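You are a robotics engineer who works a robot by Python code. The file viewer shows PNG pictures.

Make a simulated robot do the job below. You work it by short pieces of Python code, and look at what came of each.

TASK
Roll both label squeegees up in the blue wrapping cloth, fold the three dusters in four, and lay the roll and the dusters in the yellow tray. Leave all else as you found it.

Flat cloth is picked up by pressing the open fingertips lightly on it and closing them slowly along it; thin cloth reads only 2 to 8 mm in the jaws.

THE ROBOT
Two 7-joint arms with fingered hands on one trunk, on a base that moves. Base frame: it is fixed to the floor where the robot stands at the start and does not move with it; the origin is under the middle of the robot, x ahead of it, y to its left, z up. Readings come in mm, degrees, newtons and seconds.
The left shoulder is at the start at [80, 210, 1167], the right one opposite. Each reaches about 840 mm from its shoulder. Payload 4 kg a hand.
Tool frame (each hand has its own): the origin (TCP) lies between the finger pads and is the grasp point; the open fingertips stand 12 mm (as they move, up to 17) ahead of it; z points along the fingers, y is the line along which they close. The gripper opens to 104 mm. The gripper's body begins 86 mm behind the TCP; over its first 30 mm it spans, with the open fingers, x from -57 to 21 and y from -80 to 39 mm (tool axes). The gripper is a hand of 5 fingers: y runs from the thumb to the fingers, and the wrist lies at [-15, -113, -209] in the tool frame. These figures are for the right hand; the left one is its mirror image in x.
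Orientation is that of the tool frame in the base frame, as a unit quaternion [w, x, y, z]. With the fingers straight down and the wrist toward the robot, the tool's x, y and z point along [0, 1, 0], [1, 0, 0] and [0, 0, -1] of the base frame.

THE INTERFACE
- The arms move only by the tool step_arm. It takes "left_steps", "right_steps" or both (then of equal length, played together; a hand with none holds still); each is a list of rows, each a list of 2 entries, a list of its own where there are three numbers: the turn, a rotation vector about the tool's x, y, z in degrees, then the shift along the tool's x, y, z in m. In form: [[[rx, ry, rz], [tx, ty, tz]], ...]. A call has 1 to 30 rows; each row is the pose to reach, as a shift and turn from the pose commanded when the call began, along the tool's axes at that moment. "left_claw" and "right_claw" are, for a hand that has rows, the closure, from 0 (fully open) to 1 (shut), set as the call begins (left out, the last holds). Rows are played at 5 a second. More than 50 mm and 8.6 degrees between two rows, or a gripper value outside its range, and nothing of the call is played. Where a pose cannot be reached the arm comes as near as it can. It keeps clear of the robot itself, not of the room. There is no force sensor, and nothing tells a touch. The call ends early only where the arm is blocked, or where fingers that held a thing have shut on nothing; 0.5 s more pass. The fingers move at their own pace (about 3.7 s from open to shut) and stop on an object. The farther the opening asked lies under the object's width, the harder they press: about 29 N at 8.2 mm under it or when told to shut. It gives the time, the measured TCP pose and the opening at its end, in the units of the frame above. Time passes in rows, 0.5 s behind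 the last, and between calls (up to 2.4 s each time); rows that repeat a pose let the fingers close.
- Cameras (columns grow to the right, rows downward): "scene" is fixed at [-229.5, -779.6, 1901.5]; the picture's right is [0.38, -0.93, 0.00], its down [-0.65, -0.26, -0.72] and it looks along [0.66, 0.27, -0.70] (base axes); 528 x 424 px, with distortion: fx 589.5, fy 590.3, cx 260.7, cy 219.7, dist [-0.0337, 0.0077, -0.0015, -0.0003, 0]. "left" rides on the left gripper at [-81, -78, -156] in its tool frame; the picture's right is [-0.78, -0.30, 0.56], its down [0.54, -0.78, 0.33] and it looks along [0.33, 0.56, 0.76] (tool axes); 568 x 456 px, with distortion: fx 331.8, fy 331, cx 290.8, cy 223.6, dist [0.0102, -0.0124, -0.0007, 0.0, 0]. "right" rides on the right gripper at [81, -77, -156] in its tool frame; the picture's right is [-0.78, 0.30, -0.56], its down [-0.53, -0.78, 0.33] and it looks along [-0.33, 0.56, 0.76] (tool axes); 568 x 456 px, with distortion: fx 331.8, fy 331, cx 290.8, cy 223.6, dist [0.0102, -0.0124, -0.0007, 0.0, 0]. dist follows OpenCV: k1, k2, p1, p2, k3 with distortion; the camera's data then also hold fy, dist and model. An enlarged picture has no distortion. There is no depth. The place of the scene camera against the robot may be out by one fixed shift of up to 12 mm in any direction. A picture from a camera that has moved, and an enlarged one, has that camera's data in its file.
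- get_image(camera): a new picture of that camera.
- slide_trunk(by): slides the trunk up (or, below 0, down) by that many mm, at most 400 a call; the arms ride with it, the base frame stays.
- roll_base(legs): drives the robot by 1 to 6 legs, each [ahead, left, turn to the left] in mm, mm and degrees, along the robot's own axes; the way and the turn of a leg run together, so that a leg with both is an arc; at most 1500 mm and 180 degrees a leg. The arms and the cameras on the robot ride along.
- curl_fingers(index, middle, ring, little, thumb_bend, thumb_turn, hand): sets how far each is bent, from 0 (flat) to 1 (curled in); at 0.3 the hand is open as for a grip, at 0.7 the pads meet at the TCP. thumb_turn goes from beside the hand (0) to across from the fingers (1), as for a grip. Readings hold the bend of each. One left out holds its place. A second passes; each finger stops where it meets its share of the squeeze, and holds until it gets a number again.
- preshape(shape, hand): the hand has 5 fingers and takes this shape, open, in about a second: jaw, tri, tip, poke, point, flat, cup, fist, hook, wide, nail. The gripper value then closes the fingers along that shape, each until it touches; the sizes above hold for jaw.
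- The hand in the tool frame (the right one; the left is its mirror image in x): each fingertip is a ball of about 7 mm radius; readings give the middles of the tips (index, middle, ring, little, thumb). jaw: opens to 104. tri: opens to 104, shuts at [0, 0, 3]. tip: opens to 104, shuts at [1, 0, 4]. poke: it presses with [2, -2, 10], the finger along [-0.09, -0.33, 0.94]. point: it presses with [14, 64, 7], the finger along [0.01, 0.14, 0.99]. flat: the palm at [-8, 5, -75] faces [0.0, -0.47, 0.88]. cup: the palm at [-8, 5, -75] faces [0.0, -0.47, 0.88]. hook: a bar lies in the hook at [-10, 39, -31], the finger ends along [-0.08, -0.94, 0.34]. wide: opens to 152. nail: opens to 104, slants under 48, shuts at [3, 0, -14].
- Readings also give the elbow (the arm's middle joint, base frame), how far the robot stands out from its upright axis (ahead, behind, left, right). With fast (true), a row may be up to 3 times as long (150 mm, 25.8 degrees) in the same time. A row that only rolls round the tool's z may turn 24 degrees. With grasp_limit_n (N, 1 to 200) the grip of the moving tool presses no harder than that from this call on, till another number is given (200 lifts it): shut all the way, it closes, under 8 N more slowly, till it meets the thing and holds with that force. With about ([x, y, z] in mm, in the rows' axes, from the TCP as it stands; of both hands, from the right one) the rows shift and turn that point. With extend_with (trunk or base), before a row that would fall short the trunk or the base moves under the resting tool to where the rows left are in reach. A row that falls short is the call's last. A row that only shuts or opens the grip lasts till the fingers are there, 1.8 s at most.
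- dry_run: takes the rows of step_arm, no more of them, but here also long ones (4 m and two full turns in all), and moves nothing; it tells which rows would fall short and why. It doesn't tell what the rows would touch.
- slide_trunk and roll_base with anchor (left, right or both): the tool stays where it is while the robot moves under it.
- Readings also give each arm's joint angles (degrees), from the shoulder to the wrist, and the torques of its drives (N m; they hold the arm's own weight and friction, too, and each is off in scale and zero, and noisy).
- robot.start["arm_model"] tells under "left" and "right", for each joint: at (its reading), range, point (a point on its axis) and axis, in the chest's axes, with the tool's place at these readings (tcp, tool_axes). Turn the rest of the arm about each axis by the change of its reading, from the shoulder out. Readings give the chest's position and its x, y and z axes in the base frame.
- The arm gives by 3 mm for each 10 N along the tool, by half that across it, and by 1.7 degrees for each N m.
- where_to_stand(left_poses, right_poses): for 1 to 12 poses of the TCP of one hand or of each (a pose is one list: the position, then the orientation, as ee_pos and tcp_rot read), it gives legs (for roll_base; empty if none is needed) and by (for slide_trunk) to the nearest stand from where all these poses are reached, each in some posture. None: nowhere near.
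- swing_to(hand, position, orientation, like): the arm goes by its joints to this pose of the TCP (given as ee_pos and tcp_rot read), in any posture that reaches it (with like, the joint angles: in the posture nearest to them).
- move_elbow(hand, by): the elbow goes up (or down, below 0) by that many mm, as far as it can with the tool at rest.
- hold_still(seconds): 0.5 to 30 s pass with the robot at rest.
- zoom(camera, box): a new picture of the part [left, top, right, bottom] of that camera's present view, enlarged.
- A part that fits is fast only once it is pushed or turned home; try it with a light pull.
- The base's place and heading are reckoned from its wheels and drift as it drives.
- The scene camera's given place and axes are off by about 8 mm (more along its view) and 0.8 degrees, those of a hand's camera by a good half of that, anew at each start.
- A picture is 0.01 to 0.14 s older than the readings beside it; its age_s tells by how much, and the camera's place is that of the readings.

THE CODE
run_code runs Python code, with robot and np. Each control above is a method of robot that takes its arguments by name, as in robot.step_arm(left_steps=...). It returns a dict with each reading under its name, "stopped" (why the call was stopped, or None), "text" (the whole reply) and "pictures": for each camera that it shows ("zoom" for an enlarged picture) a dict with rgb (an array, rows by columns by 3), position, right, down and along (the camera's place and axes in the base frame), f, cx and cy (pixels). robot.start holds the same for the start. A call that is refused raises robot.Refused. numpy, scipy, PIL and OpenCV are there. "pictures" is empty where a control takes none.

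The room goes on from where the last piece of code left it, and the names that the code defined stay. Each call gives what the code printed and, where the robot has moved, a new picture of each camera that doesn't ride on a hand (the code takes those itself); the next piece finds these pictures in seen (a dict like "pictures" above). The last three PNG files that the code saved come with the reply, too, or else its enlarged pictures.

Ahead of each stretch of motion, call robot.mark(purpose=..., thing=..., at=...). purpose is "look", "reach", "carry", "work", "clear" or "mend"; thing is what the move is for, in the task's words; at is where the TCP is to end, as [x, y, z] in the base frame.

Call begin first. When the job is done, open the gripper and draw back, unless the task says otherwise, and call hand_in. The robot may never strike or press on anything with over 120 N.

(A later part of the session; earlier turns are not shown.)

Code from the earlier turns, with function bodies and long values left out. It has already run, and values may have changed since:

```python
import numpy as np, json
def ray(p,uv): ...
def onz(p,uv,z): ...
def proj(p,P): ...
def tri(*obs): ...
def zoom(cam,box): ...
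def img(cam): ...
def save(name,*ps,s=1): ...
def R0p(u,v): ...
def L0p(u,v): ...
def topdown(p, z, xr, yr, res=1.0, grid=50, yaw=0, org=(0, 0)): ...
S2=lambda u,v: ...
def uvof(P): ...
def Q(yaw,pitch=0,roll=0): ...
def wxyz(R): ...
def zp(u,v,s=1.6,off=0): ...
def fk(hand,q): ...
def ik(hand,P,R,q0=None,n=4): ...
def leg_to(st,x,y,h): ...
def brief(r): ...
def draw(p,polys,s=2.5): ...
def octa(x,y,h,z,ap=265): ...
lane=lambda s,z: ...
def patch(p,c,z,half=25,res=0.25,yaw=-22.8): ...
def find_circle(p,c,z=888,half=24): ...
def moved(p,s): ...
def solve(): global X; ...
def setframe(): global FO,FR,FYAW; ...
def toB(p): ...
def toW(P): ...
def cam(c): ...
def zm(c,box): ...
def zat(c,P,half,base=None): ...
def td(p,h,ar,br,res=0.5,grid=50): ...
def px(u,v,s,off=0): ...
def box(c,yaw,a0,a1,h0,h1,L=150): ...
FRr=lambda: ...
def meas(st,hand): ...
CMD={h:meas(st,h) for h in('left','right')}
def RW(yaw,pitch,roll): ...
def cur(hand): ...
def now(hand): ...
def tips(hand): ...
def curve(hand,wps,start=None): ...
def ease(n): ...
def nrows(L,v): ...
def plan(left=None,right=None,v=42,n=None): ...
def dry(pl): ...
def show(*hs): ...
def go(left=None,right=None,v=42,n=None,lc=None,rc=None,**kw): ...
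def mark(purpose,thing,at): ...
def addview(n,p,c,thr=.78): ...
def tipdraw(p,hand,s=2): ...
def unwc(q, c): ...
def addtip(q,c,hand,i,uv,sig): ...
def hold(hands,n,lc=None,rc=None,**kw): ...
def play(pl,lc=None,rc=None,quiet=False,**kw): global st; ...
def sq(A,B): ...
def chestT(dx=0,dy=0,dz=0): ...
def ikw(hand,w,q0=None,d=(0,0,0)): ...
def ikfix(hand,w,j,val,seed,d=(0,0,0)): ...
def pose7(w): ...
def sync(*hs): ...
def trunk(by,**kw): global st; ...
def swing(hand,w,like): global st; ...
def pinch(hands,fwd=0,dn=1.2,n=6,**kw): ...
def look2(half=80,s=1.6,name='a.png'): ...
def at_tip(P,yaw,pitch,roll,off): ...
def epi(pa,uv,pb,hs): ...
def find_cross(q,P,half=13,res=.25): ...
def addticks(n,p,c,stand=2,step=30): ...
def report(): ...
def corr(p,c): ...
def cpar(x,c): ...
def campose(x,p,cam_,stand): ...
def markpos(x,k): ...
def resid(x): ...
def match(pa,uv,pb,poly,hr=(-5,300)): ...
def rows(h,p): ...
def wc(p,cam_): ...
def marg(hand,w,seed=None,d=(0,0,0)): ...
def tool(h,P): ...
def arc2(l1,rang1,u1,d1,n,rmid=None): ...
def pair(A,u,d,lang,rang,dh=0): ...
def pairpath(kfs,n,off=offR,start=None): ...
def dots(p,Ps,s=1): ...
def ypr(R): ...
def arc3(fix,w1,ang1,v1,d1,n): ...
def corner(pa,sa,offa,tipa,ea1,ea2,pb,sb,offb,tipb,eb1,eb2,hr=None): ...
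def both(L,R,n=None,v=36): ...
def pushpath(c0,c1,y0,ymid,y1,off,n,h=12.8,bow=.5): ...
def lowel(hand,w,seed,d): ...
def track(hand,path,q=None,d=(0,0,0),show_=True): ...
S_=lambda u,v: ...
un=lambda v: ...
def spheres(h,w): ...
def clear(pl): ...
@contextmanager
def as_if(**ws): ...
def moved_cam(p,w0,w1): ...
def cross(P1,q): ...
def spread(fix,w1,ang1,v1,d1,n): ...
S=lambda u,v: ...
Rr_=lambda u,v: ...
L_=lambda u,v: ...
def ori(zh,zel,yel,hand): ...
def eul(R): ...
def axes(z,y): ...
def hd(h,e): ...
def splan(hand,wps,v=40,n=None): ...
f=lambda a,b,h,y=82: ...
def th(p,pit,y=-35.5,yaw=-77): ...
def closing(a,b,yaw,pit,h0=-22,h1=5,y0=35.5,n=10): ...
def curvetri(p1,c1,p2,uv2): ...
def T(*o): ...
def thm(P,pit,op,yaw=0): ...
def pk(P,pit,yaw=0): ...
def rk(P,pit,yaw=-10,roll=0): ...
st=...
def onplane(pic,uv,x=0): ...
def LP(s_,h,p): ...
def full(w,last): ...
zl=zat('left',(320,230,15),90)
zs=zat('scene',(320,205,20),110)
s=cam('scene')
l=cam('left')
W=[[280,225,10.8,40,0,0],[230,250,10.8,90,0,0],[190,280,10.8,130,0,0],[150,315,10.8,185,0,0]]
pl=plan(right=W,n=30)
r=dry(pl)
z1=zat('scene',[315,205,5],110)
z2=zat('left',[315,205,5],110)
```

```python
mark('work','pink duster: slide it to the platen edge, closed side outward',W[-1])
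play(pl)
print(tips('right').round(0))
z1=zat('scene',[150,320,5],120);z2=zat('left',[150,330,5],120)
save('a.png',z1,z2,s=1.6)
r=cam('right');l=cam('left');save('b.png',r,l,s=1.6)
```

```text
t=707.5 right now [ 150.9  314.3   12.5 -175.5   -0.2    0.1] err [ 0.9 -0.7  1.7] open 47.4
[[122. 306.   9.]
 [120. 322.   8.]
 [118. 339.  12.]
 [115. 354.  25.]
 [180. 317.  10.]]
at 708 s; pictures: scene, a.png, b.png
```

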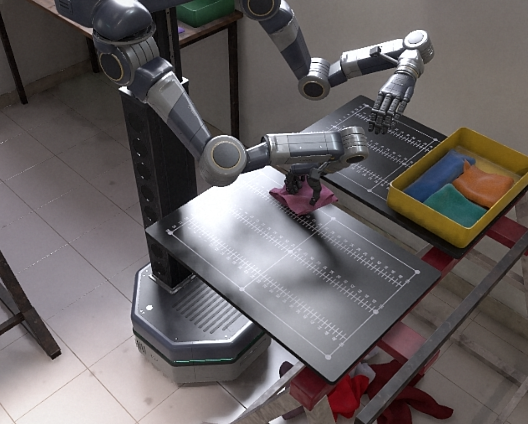

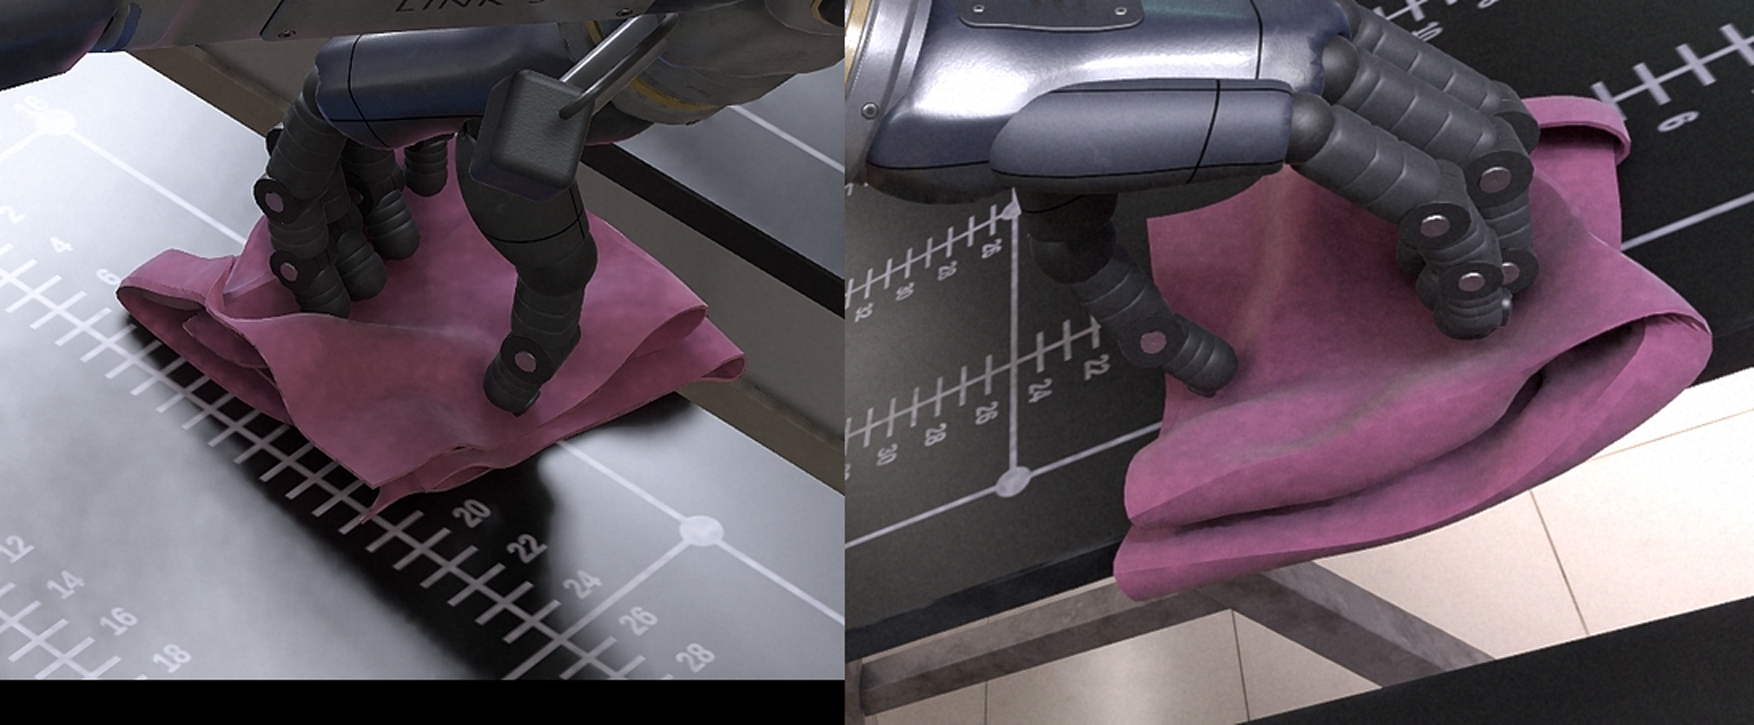

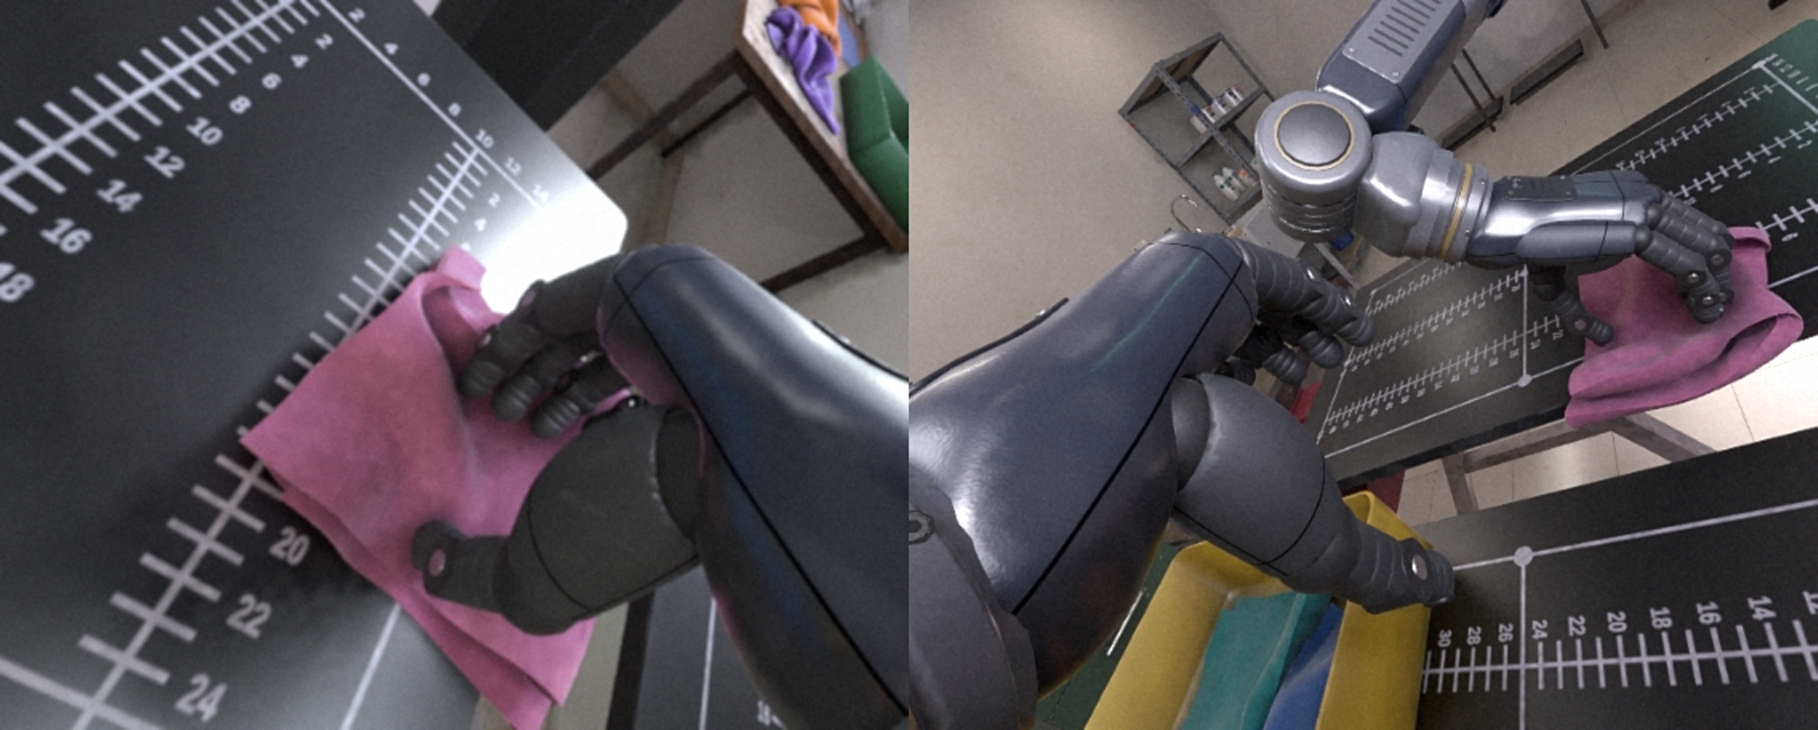

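```python
o=844.8
print('low loop tip',tri((z1,px(744,362,1.6)),(z2,px(1116,570,1.6,o))) )
print('top loop tip',tri((z1,px(708,315,1.6)),(z2,px(1127,500,1.6,o))) )
for uv,h in (((1140,600),5),((1300,565),5),((1450,520),5),((1600,448),5),((1700,372),10),((1300,505),18),((1450,440),18),((1560,360),22)):
    print(uv,onz(z2,px(*uv,1.6,o),h).round(0))
```

```text
low loop tip (array([215.1, 377.7,   3.9]), [2.1, 2.1])
top loop tip (array([204.4, 371.1,  19.6]), [2.9, 2.9])
(1140, 600) [207. 391.   5.]
(1300, 565) [168. 395.   5.]
(1450, 520) [135. 395.   5.]
(1600, 448) [103. 388.   5.]
(1700, 372) [ 82. 381.  10.]
(1300, 505) [161. 389.  18.]
(1450, 440) [128. 385.  18.]
(1560, 360) [103. 376.  22.]
at 708 s; pictures: none, as the robot has not moved
```

```python
p1=plan(right=[[150,326,10.8,189,0,0]],n=3)['right']
sv=CMD['right']
def chain(hand,start,wps,**kw):
    sv=CMD[hand];CMD[hand]=(toB(np.array(start[:3],float)),FRr()*RW(*start[3:6]))
    try: return splan(hand,wps,**kw)
    finally: CMD[hand]=sv
print(cur('right'));print(p1.round(1))
```

```text
[ 150.   315.    10.8 -175.    -0.     0. ]
[[150.  318.1  10.8 -71.    0.    0. ]
 [150.  322.9  10.8  85.    0.    0. ]
 [150.  326.   10.8 189.    0.    0. ]]
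at 708 s; pictures: none, as the robot has not moved
```

```python
p1=splan('right',[[150,326,10.8,189,0,0]],n=3)
p2=chain('right',p1[-1],[[150,326,24,189,0,0],[151,324,50,186,0,0],[175,265,100,163,0,0],[250,110,130,105,0,0]],n=16)
P=np.vstack([p1,p2]);print(P.round(0))
pl={'right':P};r=dry(pl);print(clear(pl))
```

```text
[[ 150.  318.   11. -174.   -0.    0.]
 [ 150.  323.   11. -172.   -0.    0.]
 [ 150.  326.   11. -171.   -0.    0.]
 [ 150.  326.   21. -171.   -0.    0.]
 [ 151.  325.   43. -173.   -0.    0.]
 [ 153.  319.   63. -178.   -0.    0.]
 [ 160.  303.   80.  175.   -0.    0.]
 [ 168.  282.   93.  169.   -0.    0.]
 [ 176.  263.  101.  162.   -0.    0.]
 [ 184.  246.  106.  156.   -0.    0.]
 [ 191.  228.  112.  149.   -0.    0.]
 [ 199.  211.  116.  143.   -0.    0.]
 [ 208.  194.  121.  136.   -0.    0.]
 [ 216.  176.  124.  129.   -0.    0.]
 [ 225.  159.  127.  123.   -0.    0.]
 [ 234.  141.  129.  116.   -0.    0.]
 [ 242.  125.  130.  111.   -0.    0.]
 [ 247.  115.  130.  107.   -0.    0.]
 [ 250.  110.  130.  105.   -0.    0.]]
every row is in reach
right fingertips at the last pose, as now bent (base frame): [[672.0, -477.0, 1010.0], [670.0, -495.0, 1009.0], [669.0, -511.0, 1013.0], [668.0, -526.0, 1025.0], [612.0, -477.0, 1011.0]]
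[ 88.  80.  75.  77.  88. 104. 129. 154. 173. 183. 195. 209. 224. 242.
 261. 281. 299. 312. 318.]
at 708 s; pictures: scene
```

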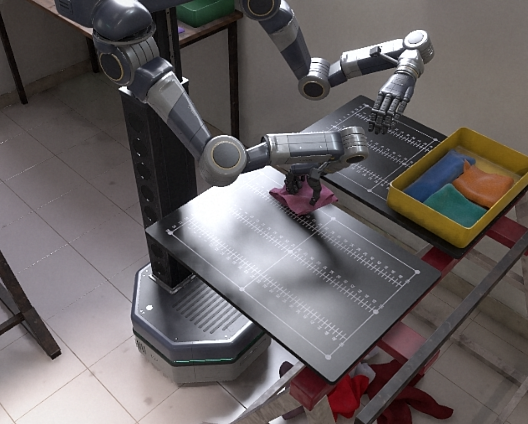

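```python
mark('work','pink duster: slide it to the platen edge, closed side outward',p1[-1])
play({'right':p1})
mark('clear','pink duster',p2[-1])
play({'right':p2})
z1=zat('scene',[150,335,5],110);z2=zat('left',[150,340,5],110);z3=zat('right',[150,335,5],110)
save('a.png',z1,z2,s=1.6);save('b.png',z3,s=1.6)
print(st['right_joint angles'],toW(st['right_elbow']))
```

```text
t=708.6 right now [ 150.3  325.2   13.2 -171.2   -0.3    0.2] err [ 0.3 -0.8  2.4] open 45.1
t=713.0 right now [250.2 110.3 130.4 105.    0.2   0.2] err [0.2 0.3 0.4] open 45.1
[45.1, 61.7, -66.3, 79.4, 92.9, -94.9, -71.2] [  44.3 -142.   251.4]
at 713 s; pictures: scene, a.png, b.png
```

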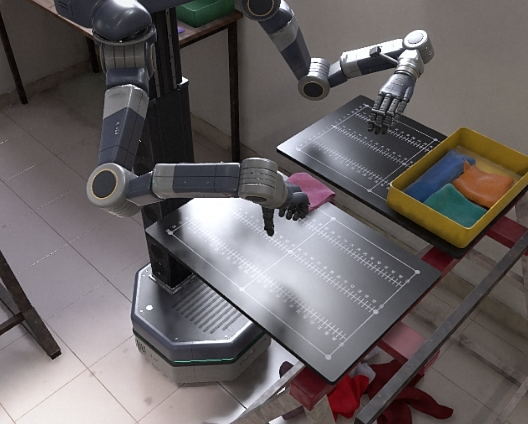

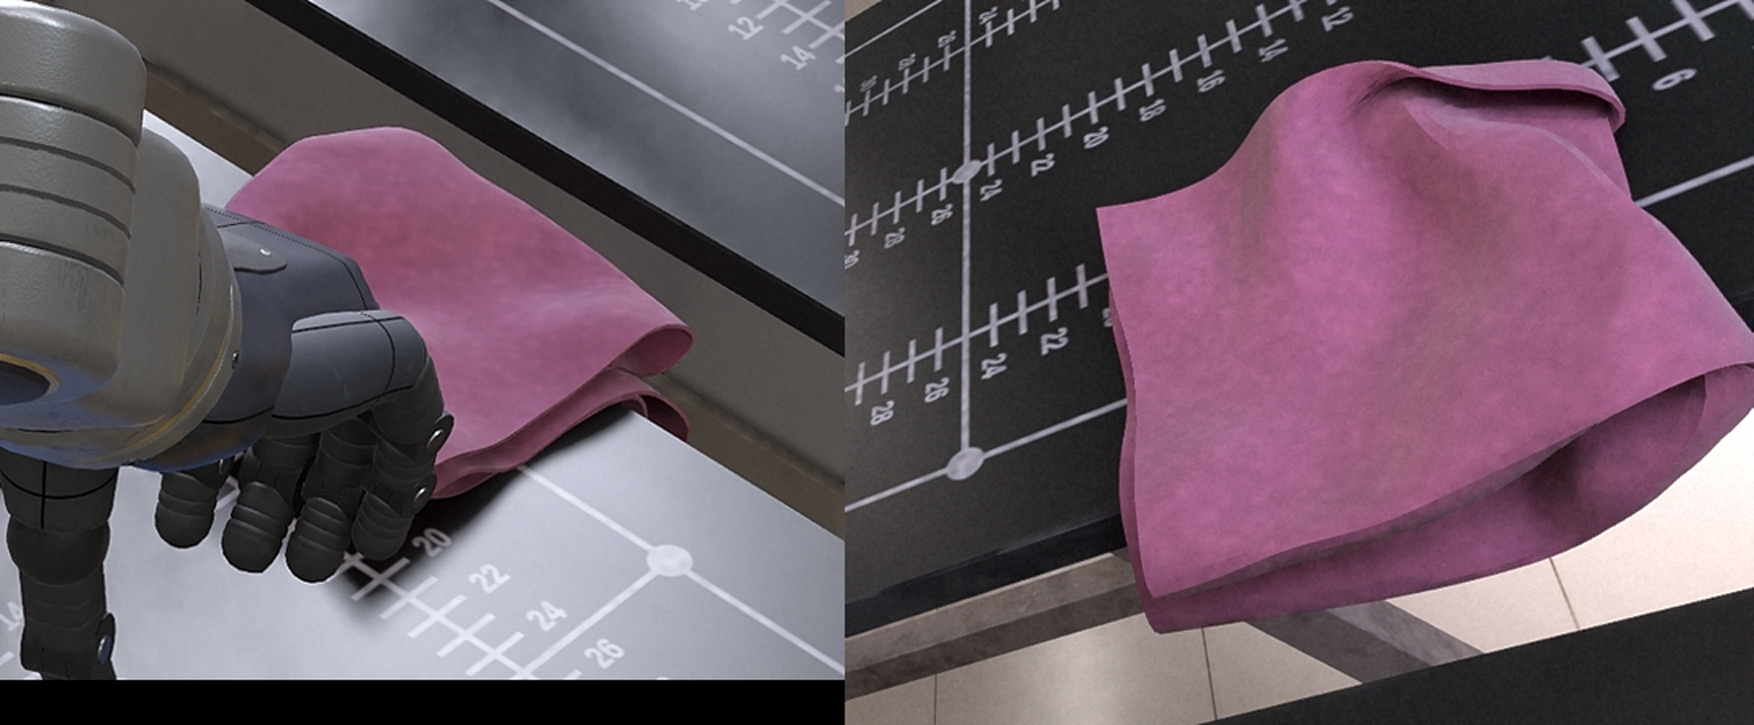

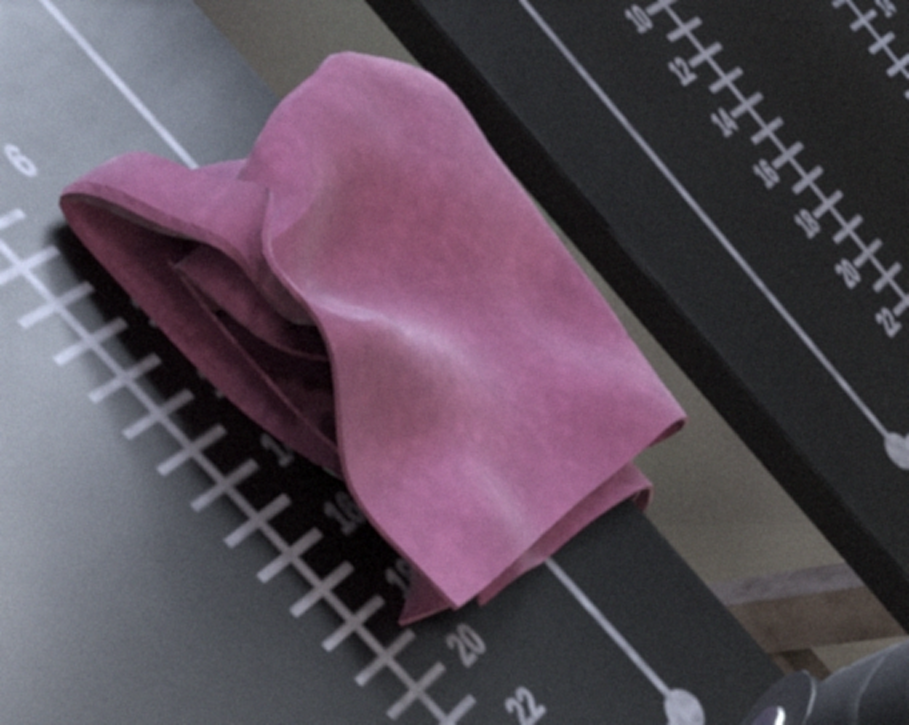

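```python
print('top loop tip',tri((z1,px(692,335,1.6)),(z2,px(1152,597,1.6,o)),(z3,px(686,422,1.6))))
print('low loop outer',tri((z1,px(688,425,1.6)),(z2,px(1145,615,1.6,o)),(z3,px(651,490,1.6))))
for uv in ((1160,632),(1300,615),(1450,580),(1570,550),(1680,490)):
    print(uv,[onz(z2,px(*uv,1.6,o),h).round(0) for h in (0,-10,-20,-30)])
for uv in ((1300,548),(1450,495),(1580,428),(1700,375)):
    print(uv,[onz(z2,px(*uv,1.6,o),h).round(0) for h in (30,20,10)])
for uv in ((440,80),(500,160),(580,270),(650,370)):
    print('r',uv,[onz(z3,px(*uv,1.6),h).round(0) for h in (30,20,10)])
zz=zat('left',[150,380,0],85);save('a.png',zz,s=2)
```

```text
top loop tip (array([197.5, 393.4,   0.7]), [0.3, 0.7, 0.8])
low loop outer (array([206.3, 382.5, -17.2]), [2.3, 0.9, 2.0])
(1160, 632) [array([196., 404.,   0.]), array([200., 395., -10.]), array([204., 386., -20.]), array([207., 377., -30.])]
(1300, 615) [array([166., 410.,   0.]), array([168., 401., -10.]), array([171., 393., -20.]), array([173., 384., -30.])]
(1450, 580) [array([137., 412.,   0.]), array([138., 403., -10.]), array([139., 394., -20.]), array([141., 386., -30.])]
(1570, 550) [array([115., 412.,   0.]), array([116., 404., -10.]), array([116., 395., -20.]), array([117., 387., -30.])]
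(1680, 490) [array([ 95., 405.,   0.]), array([ 95., 396., -10.]), array([ 94., 388., -20.]), array([ 94., 379., -30.])]
(1300, 548) [array([156., 420.,  30.]), array([158., 410.,  20.]), array([160., 401.,  10.])]
(1450, 495) [array([128., 418.,  30.]), array([129., 408.,  20.]), array([130., 399.,  10.])]
(1580, 428) [array([105., 411.,  30.]), array([105., 402.,  20.]), array([105., 392.,  10.])]
(1700, 375) [array([ 85., 408.,  30.]), array([ 84., 398.,  20.]), array([ 84., 388.,  10.])]
r (440, 80) [array([ 99., 370.,  30.]), array([ 96., 384.,  20.]), array([ 92., 398.,  10.])]
r (500, 160) [array([123., 367.,  30.]), array([120., 381.,  20.]), array([117., 395.,  10.])]
r (580, 270) [array([154., 362.,  30.]), array([153., 376.,  20.]), array([151., 389.,  10.])]
r (650, 370) [array([183., 357.,  30.]), array([183., 370.,  20.]), array([182., 384.,  10.])]
at 713 s; pictures: a.png
```

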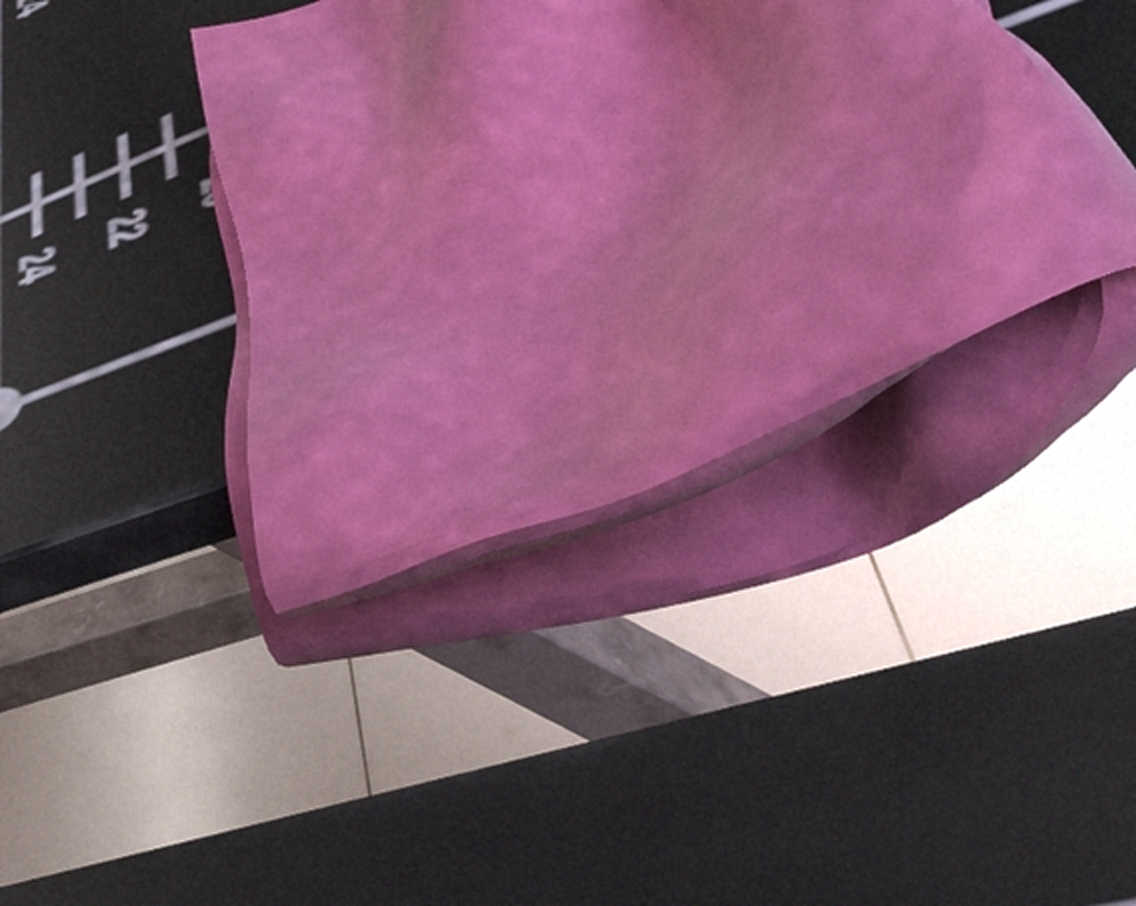

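```python
a=147;yw=-85;Y=-(8+52*.95)
W1=[[a-3,430,125,-83,31,0],th((a-4,412,34),33,Y,yw),th((a-3.5,408,10),33,Y,yw)]
W2=[th((a-3,406,-9),32,Y,yw),th((a-2.7,402,-22),31,Y,yw),th((a-2,394,-30),34,Y,yw),th((a-1,383,-31),39,Y,yw),th((a,372,-27),43,Y,yw)]
pl=plan(left=W1+W2,n=26);r=dry(pl);print(clear(pl));track('left',pl['left'])
for w in W1+W2:
    R=RW(*w[3:6]);print(np.round(w),'fing',np.round(np.array(w[:3])+R.apply([11,-Y,4])),'idx',np.round(np.array(w[:3])+R.apply([-6,-Y,3])))
print('ridge',tri((z2,px(1390,62,1.6,o)),(z3,px(272,250,1.6))),tri((z2,px(1310,75,1.6,o)),(z3,px(322,320,1.6))))
print('c1',tri((z2,px(1097,208,1.6,o)),(z3,px(458,609,1.6))))
```

```text
every row is in reach
left fingertips at the last pose, as now bent (base frame): [[850.0, -453.0, 927.0], [844.0, -469.0, 927.0], [842.0, -486.0, 930.0], [847.0, -503.0, 942.0], [918.0, -480.0, 861.0]]
[315. 311. 305. 297. 290. 282. 274. 265. 254. 243. 232. 221. 210. 201.
 194. 191. 192. 194. 197. 198. 197. 195. 192. 189. 186. 184.]
left lowest elbow [-148.  496.  102.] last [-148.  496.  102.] [ 41.   9. -33.  77. -96.  96.  83.]
[144 430 125 -83  31   0] fing [161. 380. 151.] idx [144. 379. 152.]
[147. 365.  68. -85.  33.   0.] fing [163. 316.  96.] idx [146. 315.  97.]
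[148. 361.  44. -85.  33.   0.] fing [163. 312.  72.] idx [146. 311.  73.]
[148. 359.  25. -85.  32.   0.] fing [164. 309.  52.] idx [147. 308.  53.]
[149. 354.  11. -85.  31.   0.] fing [164. 304.  37.] idx [147. 303.  38.]
[149. 348.   5. -85.  34.   0.] fing [165. 299.  34.] idx [148. 298.  35.]
[150. 340.   8. -85.  39.   0.] fing [165. 294.  41.] idx [148. 293.  42.]
[151. 332.  15. -85.  43.   0.] fing [166. 288.  51.] idx [149. 287.  52.]
ridge (array([111.3, 280. ,  35.9]), [3.5, 3.5]) (array([128.8, 273.6,  38.9]), [3.9, 3.9])
c1 (array([191.6, 261.6,  22.6]), [1.4, 1.4])
at 713 s; pictures: scene
```

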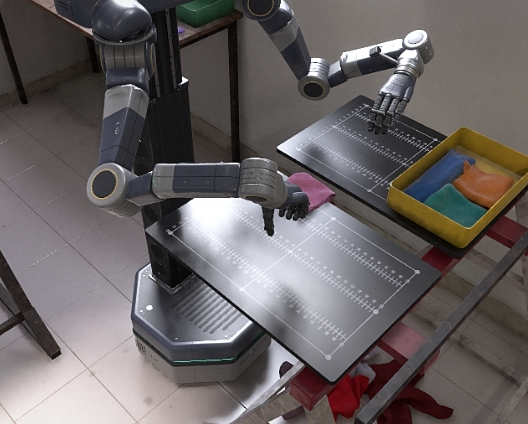

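```python
a=149
W1=[[a,432,122,-82,31,0],th((a-4,412,36),33,Y,yw),th((a-3.5,409,12),33,Y,yw)]
W2=[th((a-3,406,-9),32,Y,yw),th((a-2.7,402,-22),31,Y,yw),th((a-2,394,-30),34,Y,yw),th((a-1,383,-31),39,Y,yw),th((a,372,-27),43,Y,yw)]
pl=plan(left=W1,n=13);pl['right']=np.array([cur('right')]*13)
r=dry(pl);assert 'short' not in r['text']
mark('reach','pink duster',W2[-1])
play(pl,lc=.05,rc=0)
print(tips('left').round(0),toW(st['left_elbow']).round())
l=cam('left');z2=zat('left',[146,400,10],75);z3=zat('right',[146,390,20],90);z1=zat('scene',[146,400,30],100)
save('a.png',l,z2,s=1.6);save('b.png',z1,z3,s=1.6)
```

```text
every row is in reach
left fingertips at the last pose, as now bent (base frame): [[874.0, -462.0, 951.0], [869.0, -478.0, 952.0], [866.0, -495.0, 955.0], [869.0, -511.0, 968.0], [952.0, -492.0, 899.0]]
right fingertips at the last pose, as now bent (base frame): [[672.0, -478.0, 1009.0], [670.0, -495.0, 1009.0], [669.0, -511.0, 1013.0], [668.0, -526.0, 1025.0], [611.0, -477.0, 1010.0]]
t=716.2 left now [150.1 362.   45.2 -84.9  32.8  -0.1] err [ 0.2 -0.3 -1.3] open 94.2
t=716.2 right now [250.3 109.9 130.3 105.    0.2   0.2] err [ 0.3 -0.1  0.3] open 98.6
[[148. 313.  72.]
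 [166. 313.  73.]
 [183. 318.  75.]
 [196. 330.  90.]
 [146. 408.  12.]] [-147.  519.  105.]
at 716 s; pictures: scene, a.png, b.png
```

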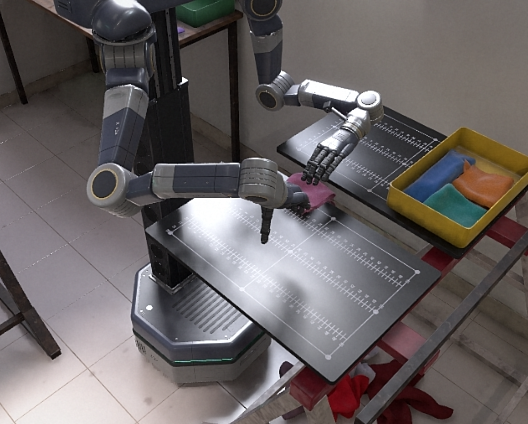

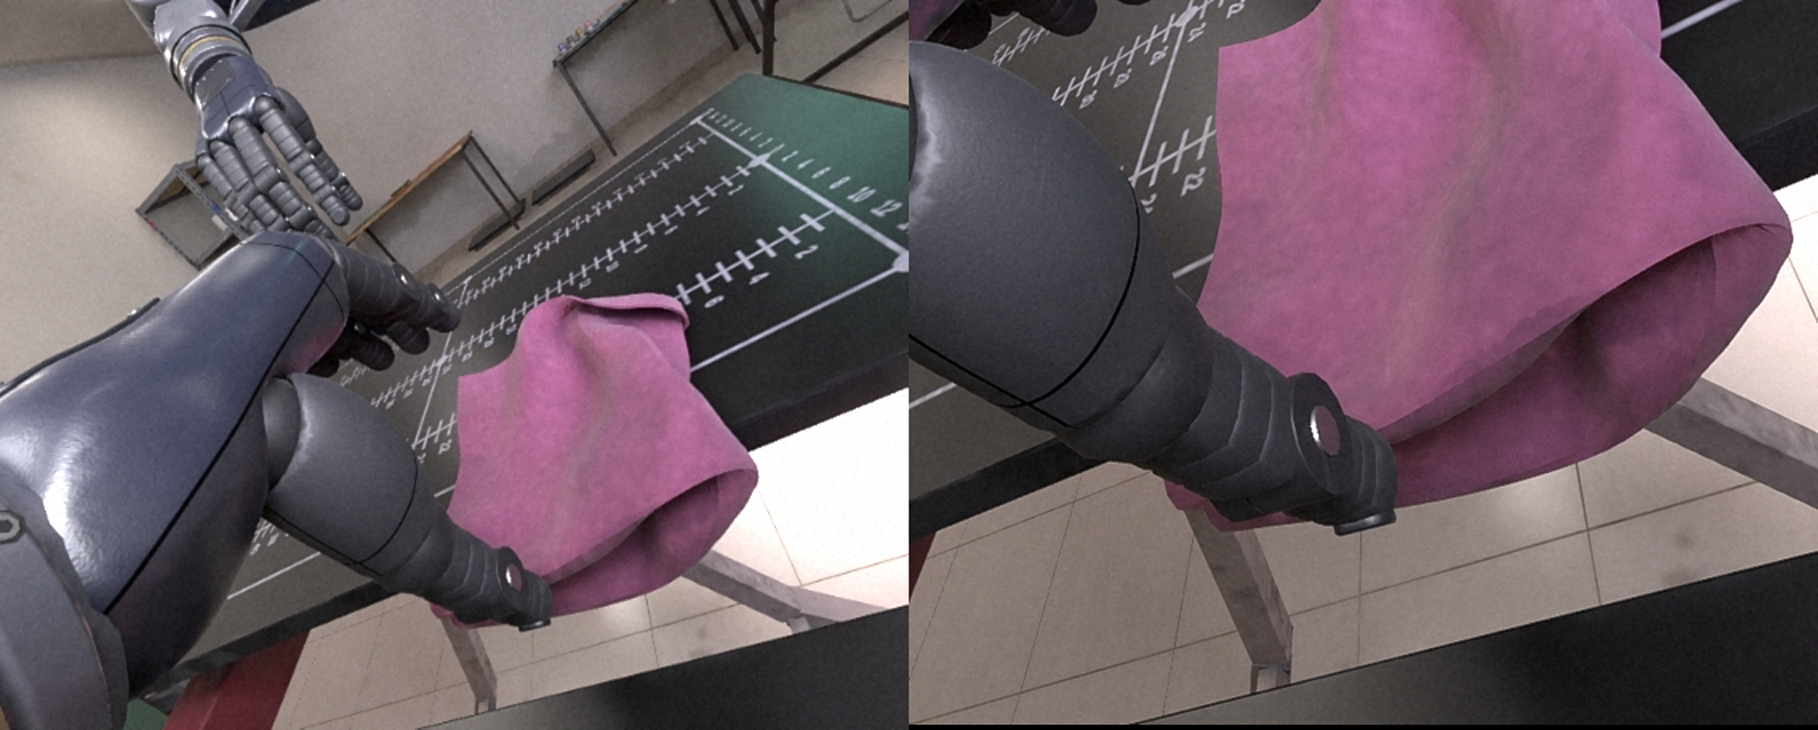

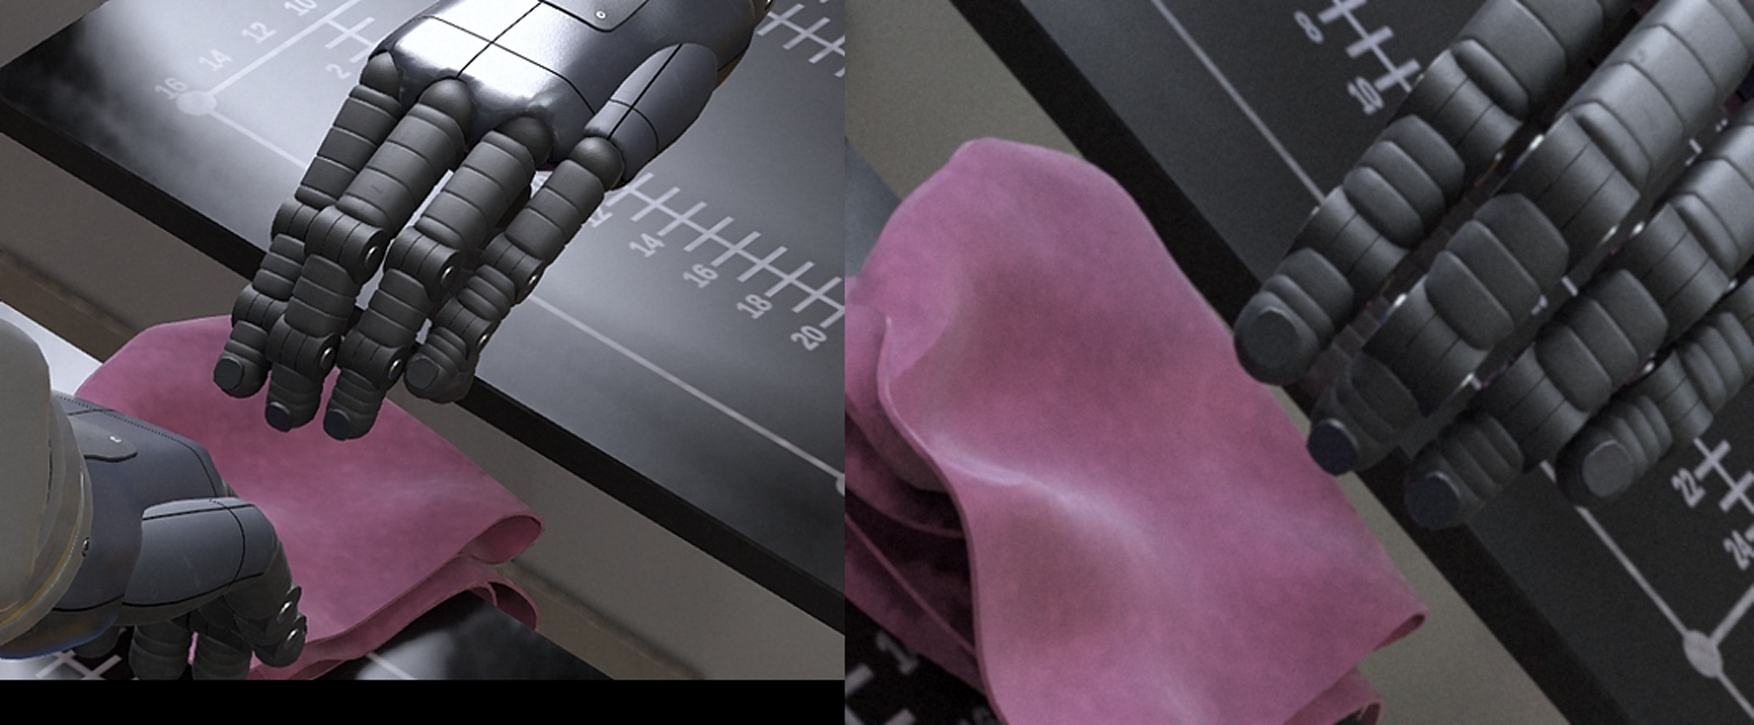

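```python
def toolray(p,uv,x=0):
    o_,d_=ray(p,uv);A=tool('left',o_);B=tool('left',o_+d_*100);D=B-A
    return A+D*(x-A[0])/D[0]
out=[(1345,533),(1300,520),(1250,512),(1190,490),(1140,462),(1070,442),(1020,410),(915,345)]
TH=np.array([toolray(z2,px(*uv,1.6,909),0) for uv in out]);print(TH.round(0))
TH2=np.array([toolray(z2,px(*uv,1.6,909),-4) for uv in out]);print(TH2.round(0))
print('joint',toolray(z2,px(1325,430,1.6,909),-9).round(0))
for uv in ((1420,500),(1500,480),(1600,450),(1680,405)):
    print(uv,[onz(z2,px(*uv,1.6,909),h).round(0) for h in (0,-10,-20,-30)])
print('far edge',[onz(z2,px(*uv,1.6,909),-2).round(0) for uv in ((1250,695),(1500,633),(1800,557))])
for w in W2:
    X=np.array(w[:3])+RW(*w[3:6]).apply(TH)
    print(np.round(w[1:5]),'b at h=-2:',np.interp(-2,X[:,2],X[:,1]).round(1))
```

```text
[[  0. -64.  -7.]
 [  0. -62. -18.]
 [  0. -60. -30.]
 [  0. -57. -43.]
 [  0. -54. -51.]
 [  0. -51. -63.]
 [  0. -48. -70.]
 [  0. -42. -84.]]
[[ -4. -65. -14.]
 [ -4. -63. -25.]
 [ -4. -61. -37.]
 [ -4. -58. -48.]
 [ -4. -55. -57.]
 [ -4. -53. -68.]
 [ -4. -50. -75.]
 [ -4. -44. -87.]]
joint [ -9. -53. -20.]
(1420, 500) [array([142., 406.,   0.]), array([148., 398., -10.]), array([154., 391., -20.]), array([160., 383., -30.])]
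(1500, 480) [array([127., 407.,   0.]), array([132., 399., -10.]), array([137., 392., -20.]), array([142., 384., -30.])]
(1600, 450) [array([110., 407.,   0.]), array([114., 400., -10.]), array([118., 392., -20.]), array([122., 385., -30.])]
(1680, 405) [array([ 97., 404.,   0.]), array([100., 397., -10.]), array([103., 389., -20.]), array([105., 381., -30.])]
far edge [array([176., 428.,  -2.]), array([131., 428.,  -2.]), array([ 88., 428.,  -2.])]
[359.  25. -85.  32.] b at h=-2: 417.2
[354.  11. -85.  31.] b at h=-2: 417.8
[348.   5. -85.  34.] b at h=-2: 415.0
[340.   8. -85.  39.] b at h=-2: 407.7
[332.  15. -85.  43.] b at h=-2: 397.4
at 716 s; pictures: none, as the robot has not moved
```

```python
W2=[th((a-3.2,407,-9),33,Y,yw),th((a-2.7,403,-24),33,Y,yw),th((a-2,395,-34),36,Y,yw),th((a-1,383,-36),40,Y,yw),th((a,372.5,-29),43,Y,yw)]
pl=plan(left=W2,n=11)
for w in pl['left']:
    X=np.array(w[:3])+RW(*w[3:6]).apply(TH);R=RW(*w[3:6])
    print(np.round(w[1:5]),'b at h=-2:',np.interp(-2,X[:,2],X[:,1]).round(1),np.round(w[:3]+R.apply([-6,-Y,3])))
r=dry(pl);assert 'short' not in r['text']
play(pl)
print(tips('left').round(0),toW(st['left_elbow']).round())
l=cam('left');z2=zat('left',[146,375,-5],75);z3=zat('right',[146,350,20],100);z1=zat('scene',[146,370,20],100)
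save('a.png',l,z2,s=1.6);save('b.png',z1,z3,s=1.6)
```

```text
[362.  43. -85.  33.] b at h=-2: 419.5 [148. 312.  72.]
[362.  37. -85.  33.] b at h=-2: 419.1 [148. 312.  66.]
[361.  28. -85.  33.] b at h=-2: 417.9 [148. 310.  56.]
[358.  17. -85.  33.] b at h=-2: 419.9 [149. 308.  46.]
[354.   7. -85.  34.] b at h=-2: 420.7 [149. 305.  36.]
[351.   3. -85.  36.] b at h=-2: 419.5 [149. 302.  34.]
[347.   3. -85.  38.] b at h=-2: 415.9 [150. 299.  36.]
[342.   4. -85.  40.] b at h=-2: 411.7 [150. 295.  38.]
[337.   6. -85.  41.] b at h=-2: 406.7 [150. 292.  42.]
[334.  11. -85.  42.] b at h=-2: 401.7 [150. 289.  47.]
[332.  13. -85.  43.] b at h=-2: 399.0 [151. 288.  50.]
every row is in reach
left fingertips at the last pose, as now bent (base frame): [[844.0, -453.0, 930.0], [839.0, -470.0, 930.0], [837.0, -487.0, 933.0], [845.0, -505.0, 946.0], [923.0, -483.0, 855.0]]
t=718.9 left now [152.7 332.3  12.2 -85.   42.8  -0. ] err [-0.1 -0.  -0.8] open 94.2
[[150. 288.  47.]
 [168. 289.  48.]
 [185. 294.  50.]
 [198. 308.  63.]
 [149. 372. -28.]] [-150.  508.  103.]
at 719 s; pictures: scene, a.png, b.png
```

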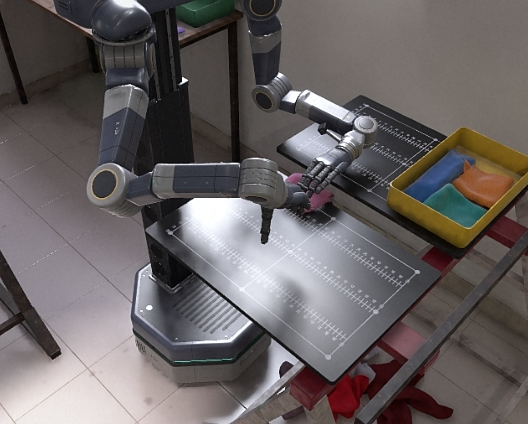

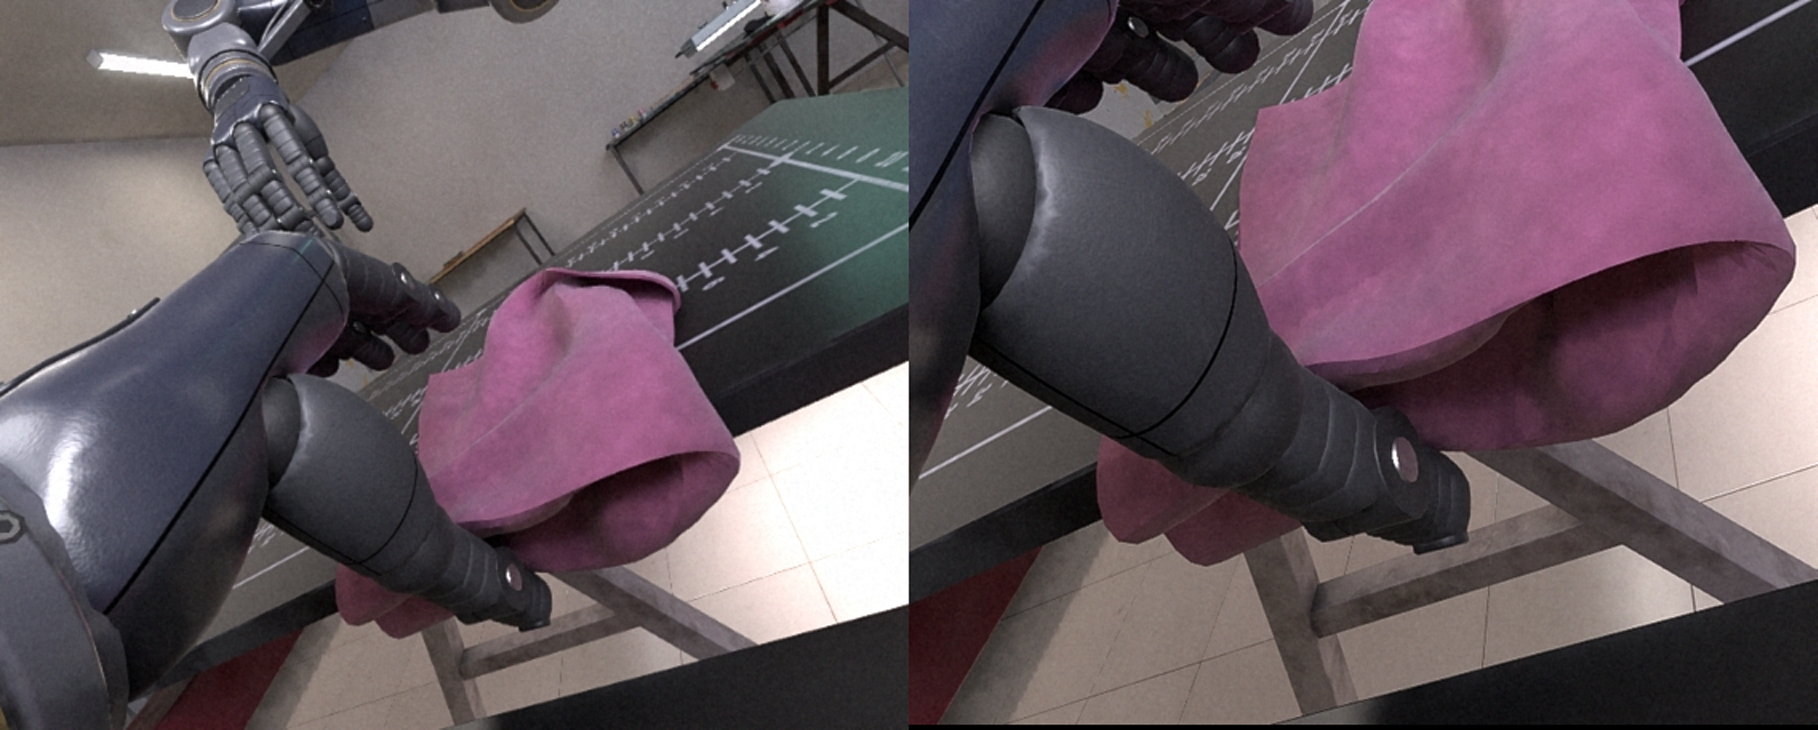

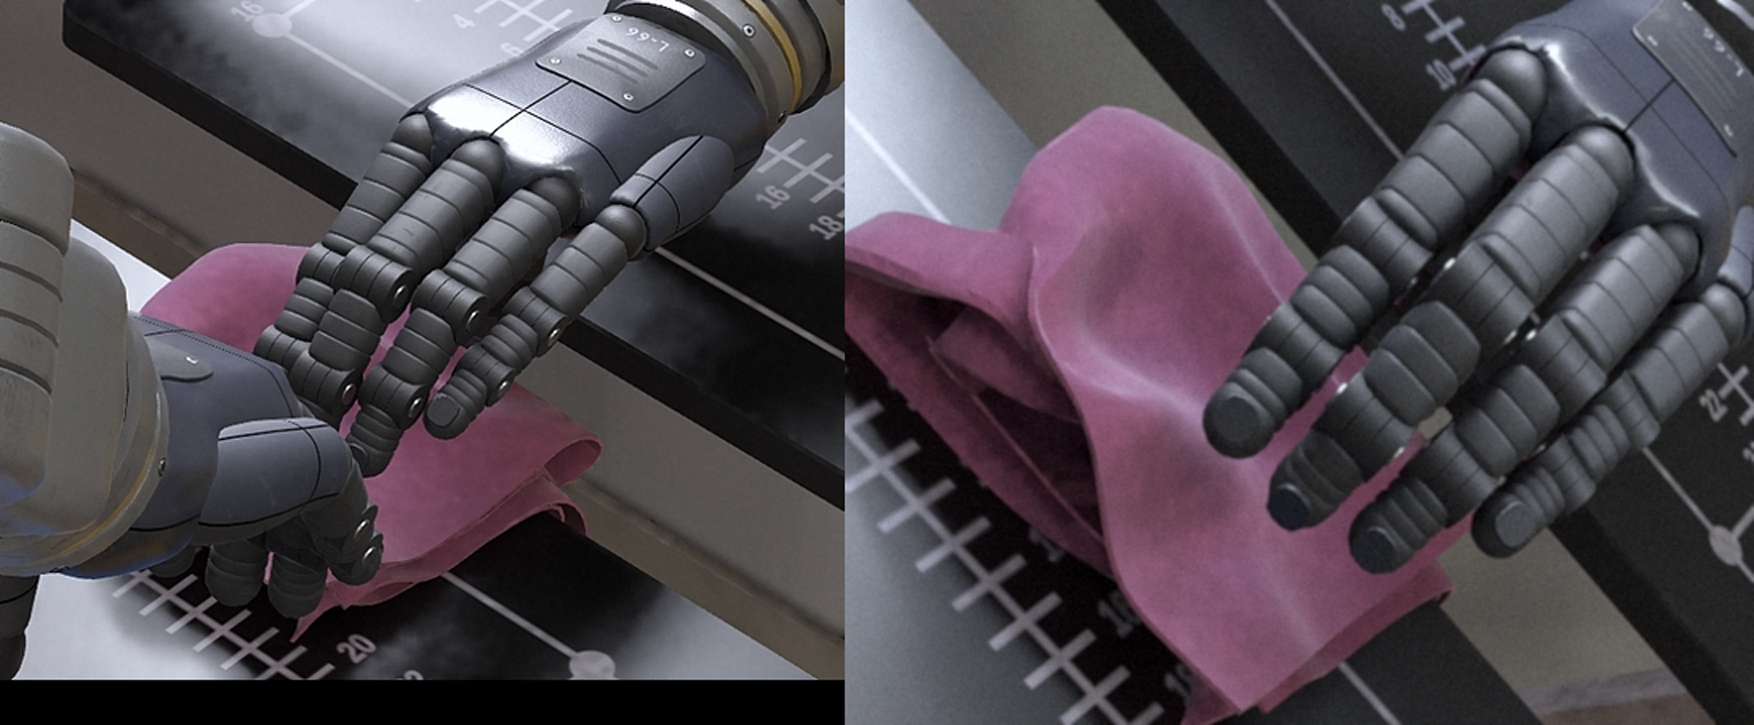

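```python
n=18;P=[]
for i in range(n):
    s=min(1,(i+1.3)/n)
    P.append(th((a+np.interp(s,[0,1],[0,0]),np.interp(s,[0,.3,.6,1],[372.5,375,375,373]),np.interp(s,[0,.3,.6,1],[-29,-14,-3,5])),np.interp(s,[0,.3,.7,1],[43,44,44,42]),-(57.4+(8-57.4)*s),yw))
pl={'left':np.array(P)};r=dry(pl);assert 'short' not in r['text']
play(pl,lc=1,grasp_limit_n=10)
print(tips('left').round(0),toW(st['left_elbow']).round())
l=cam('left');z2=zat('left',[146,375,10],75);z3=zat('right',[146,350,20],100);z1=zat('scene',[146,370,20],100)
save('a.png',l,z2,s=1.6);save('b.png',z1,z3,s=1.6)
```

```text
every row is in reach
left fingertips at the last pose, as now bent (base frame): [[879.0, -463.0, 930.0], [874.0, -480.0, 930.0], [871.0, -497.0, 933.0], [879.0, -515.0, 945.0], [959.0, -494.0, 856.0]]
t=723.0 left now [149.8 368.5  13.7 -85.   41.9   0.2] err [ 0.1 -0.1  0.4] open 0.0
[[144. 361.  13.]
 [162. 363.  13.]
 [178. 370.  13.]
 [193. 378.  24.]
 [149. 375.   2.]] [-147.  517.  105.]
at 723 s; pictures: scene, a.png, b.png
```

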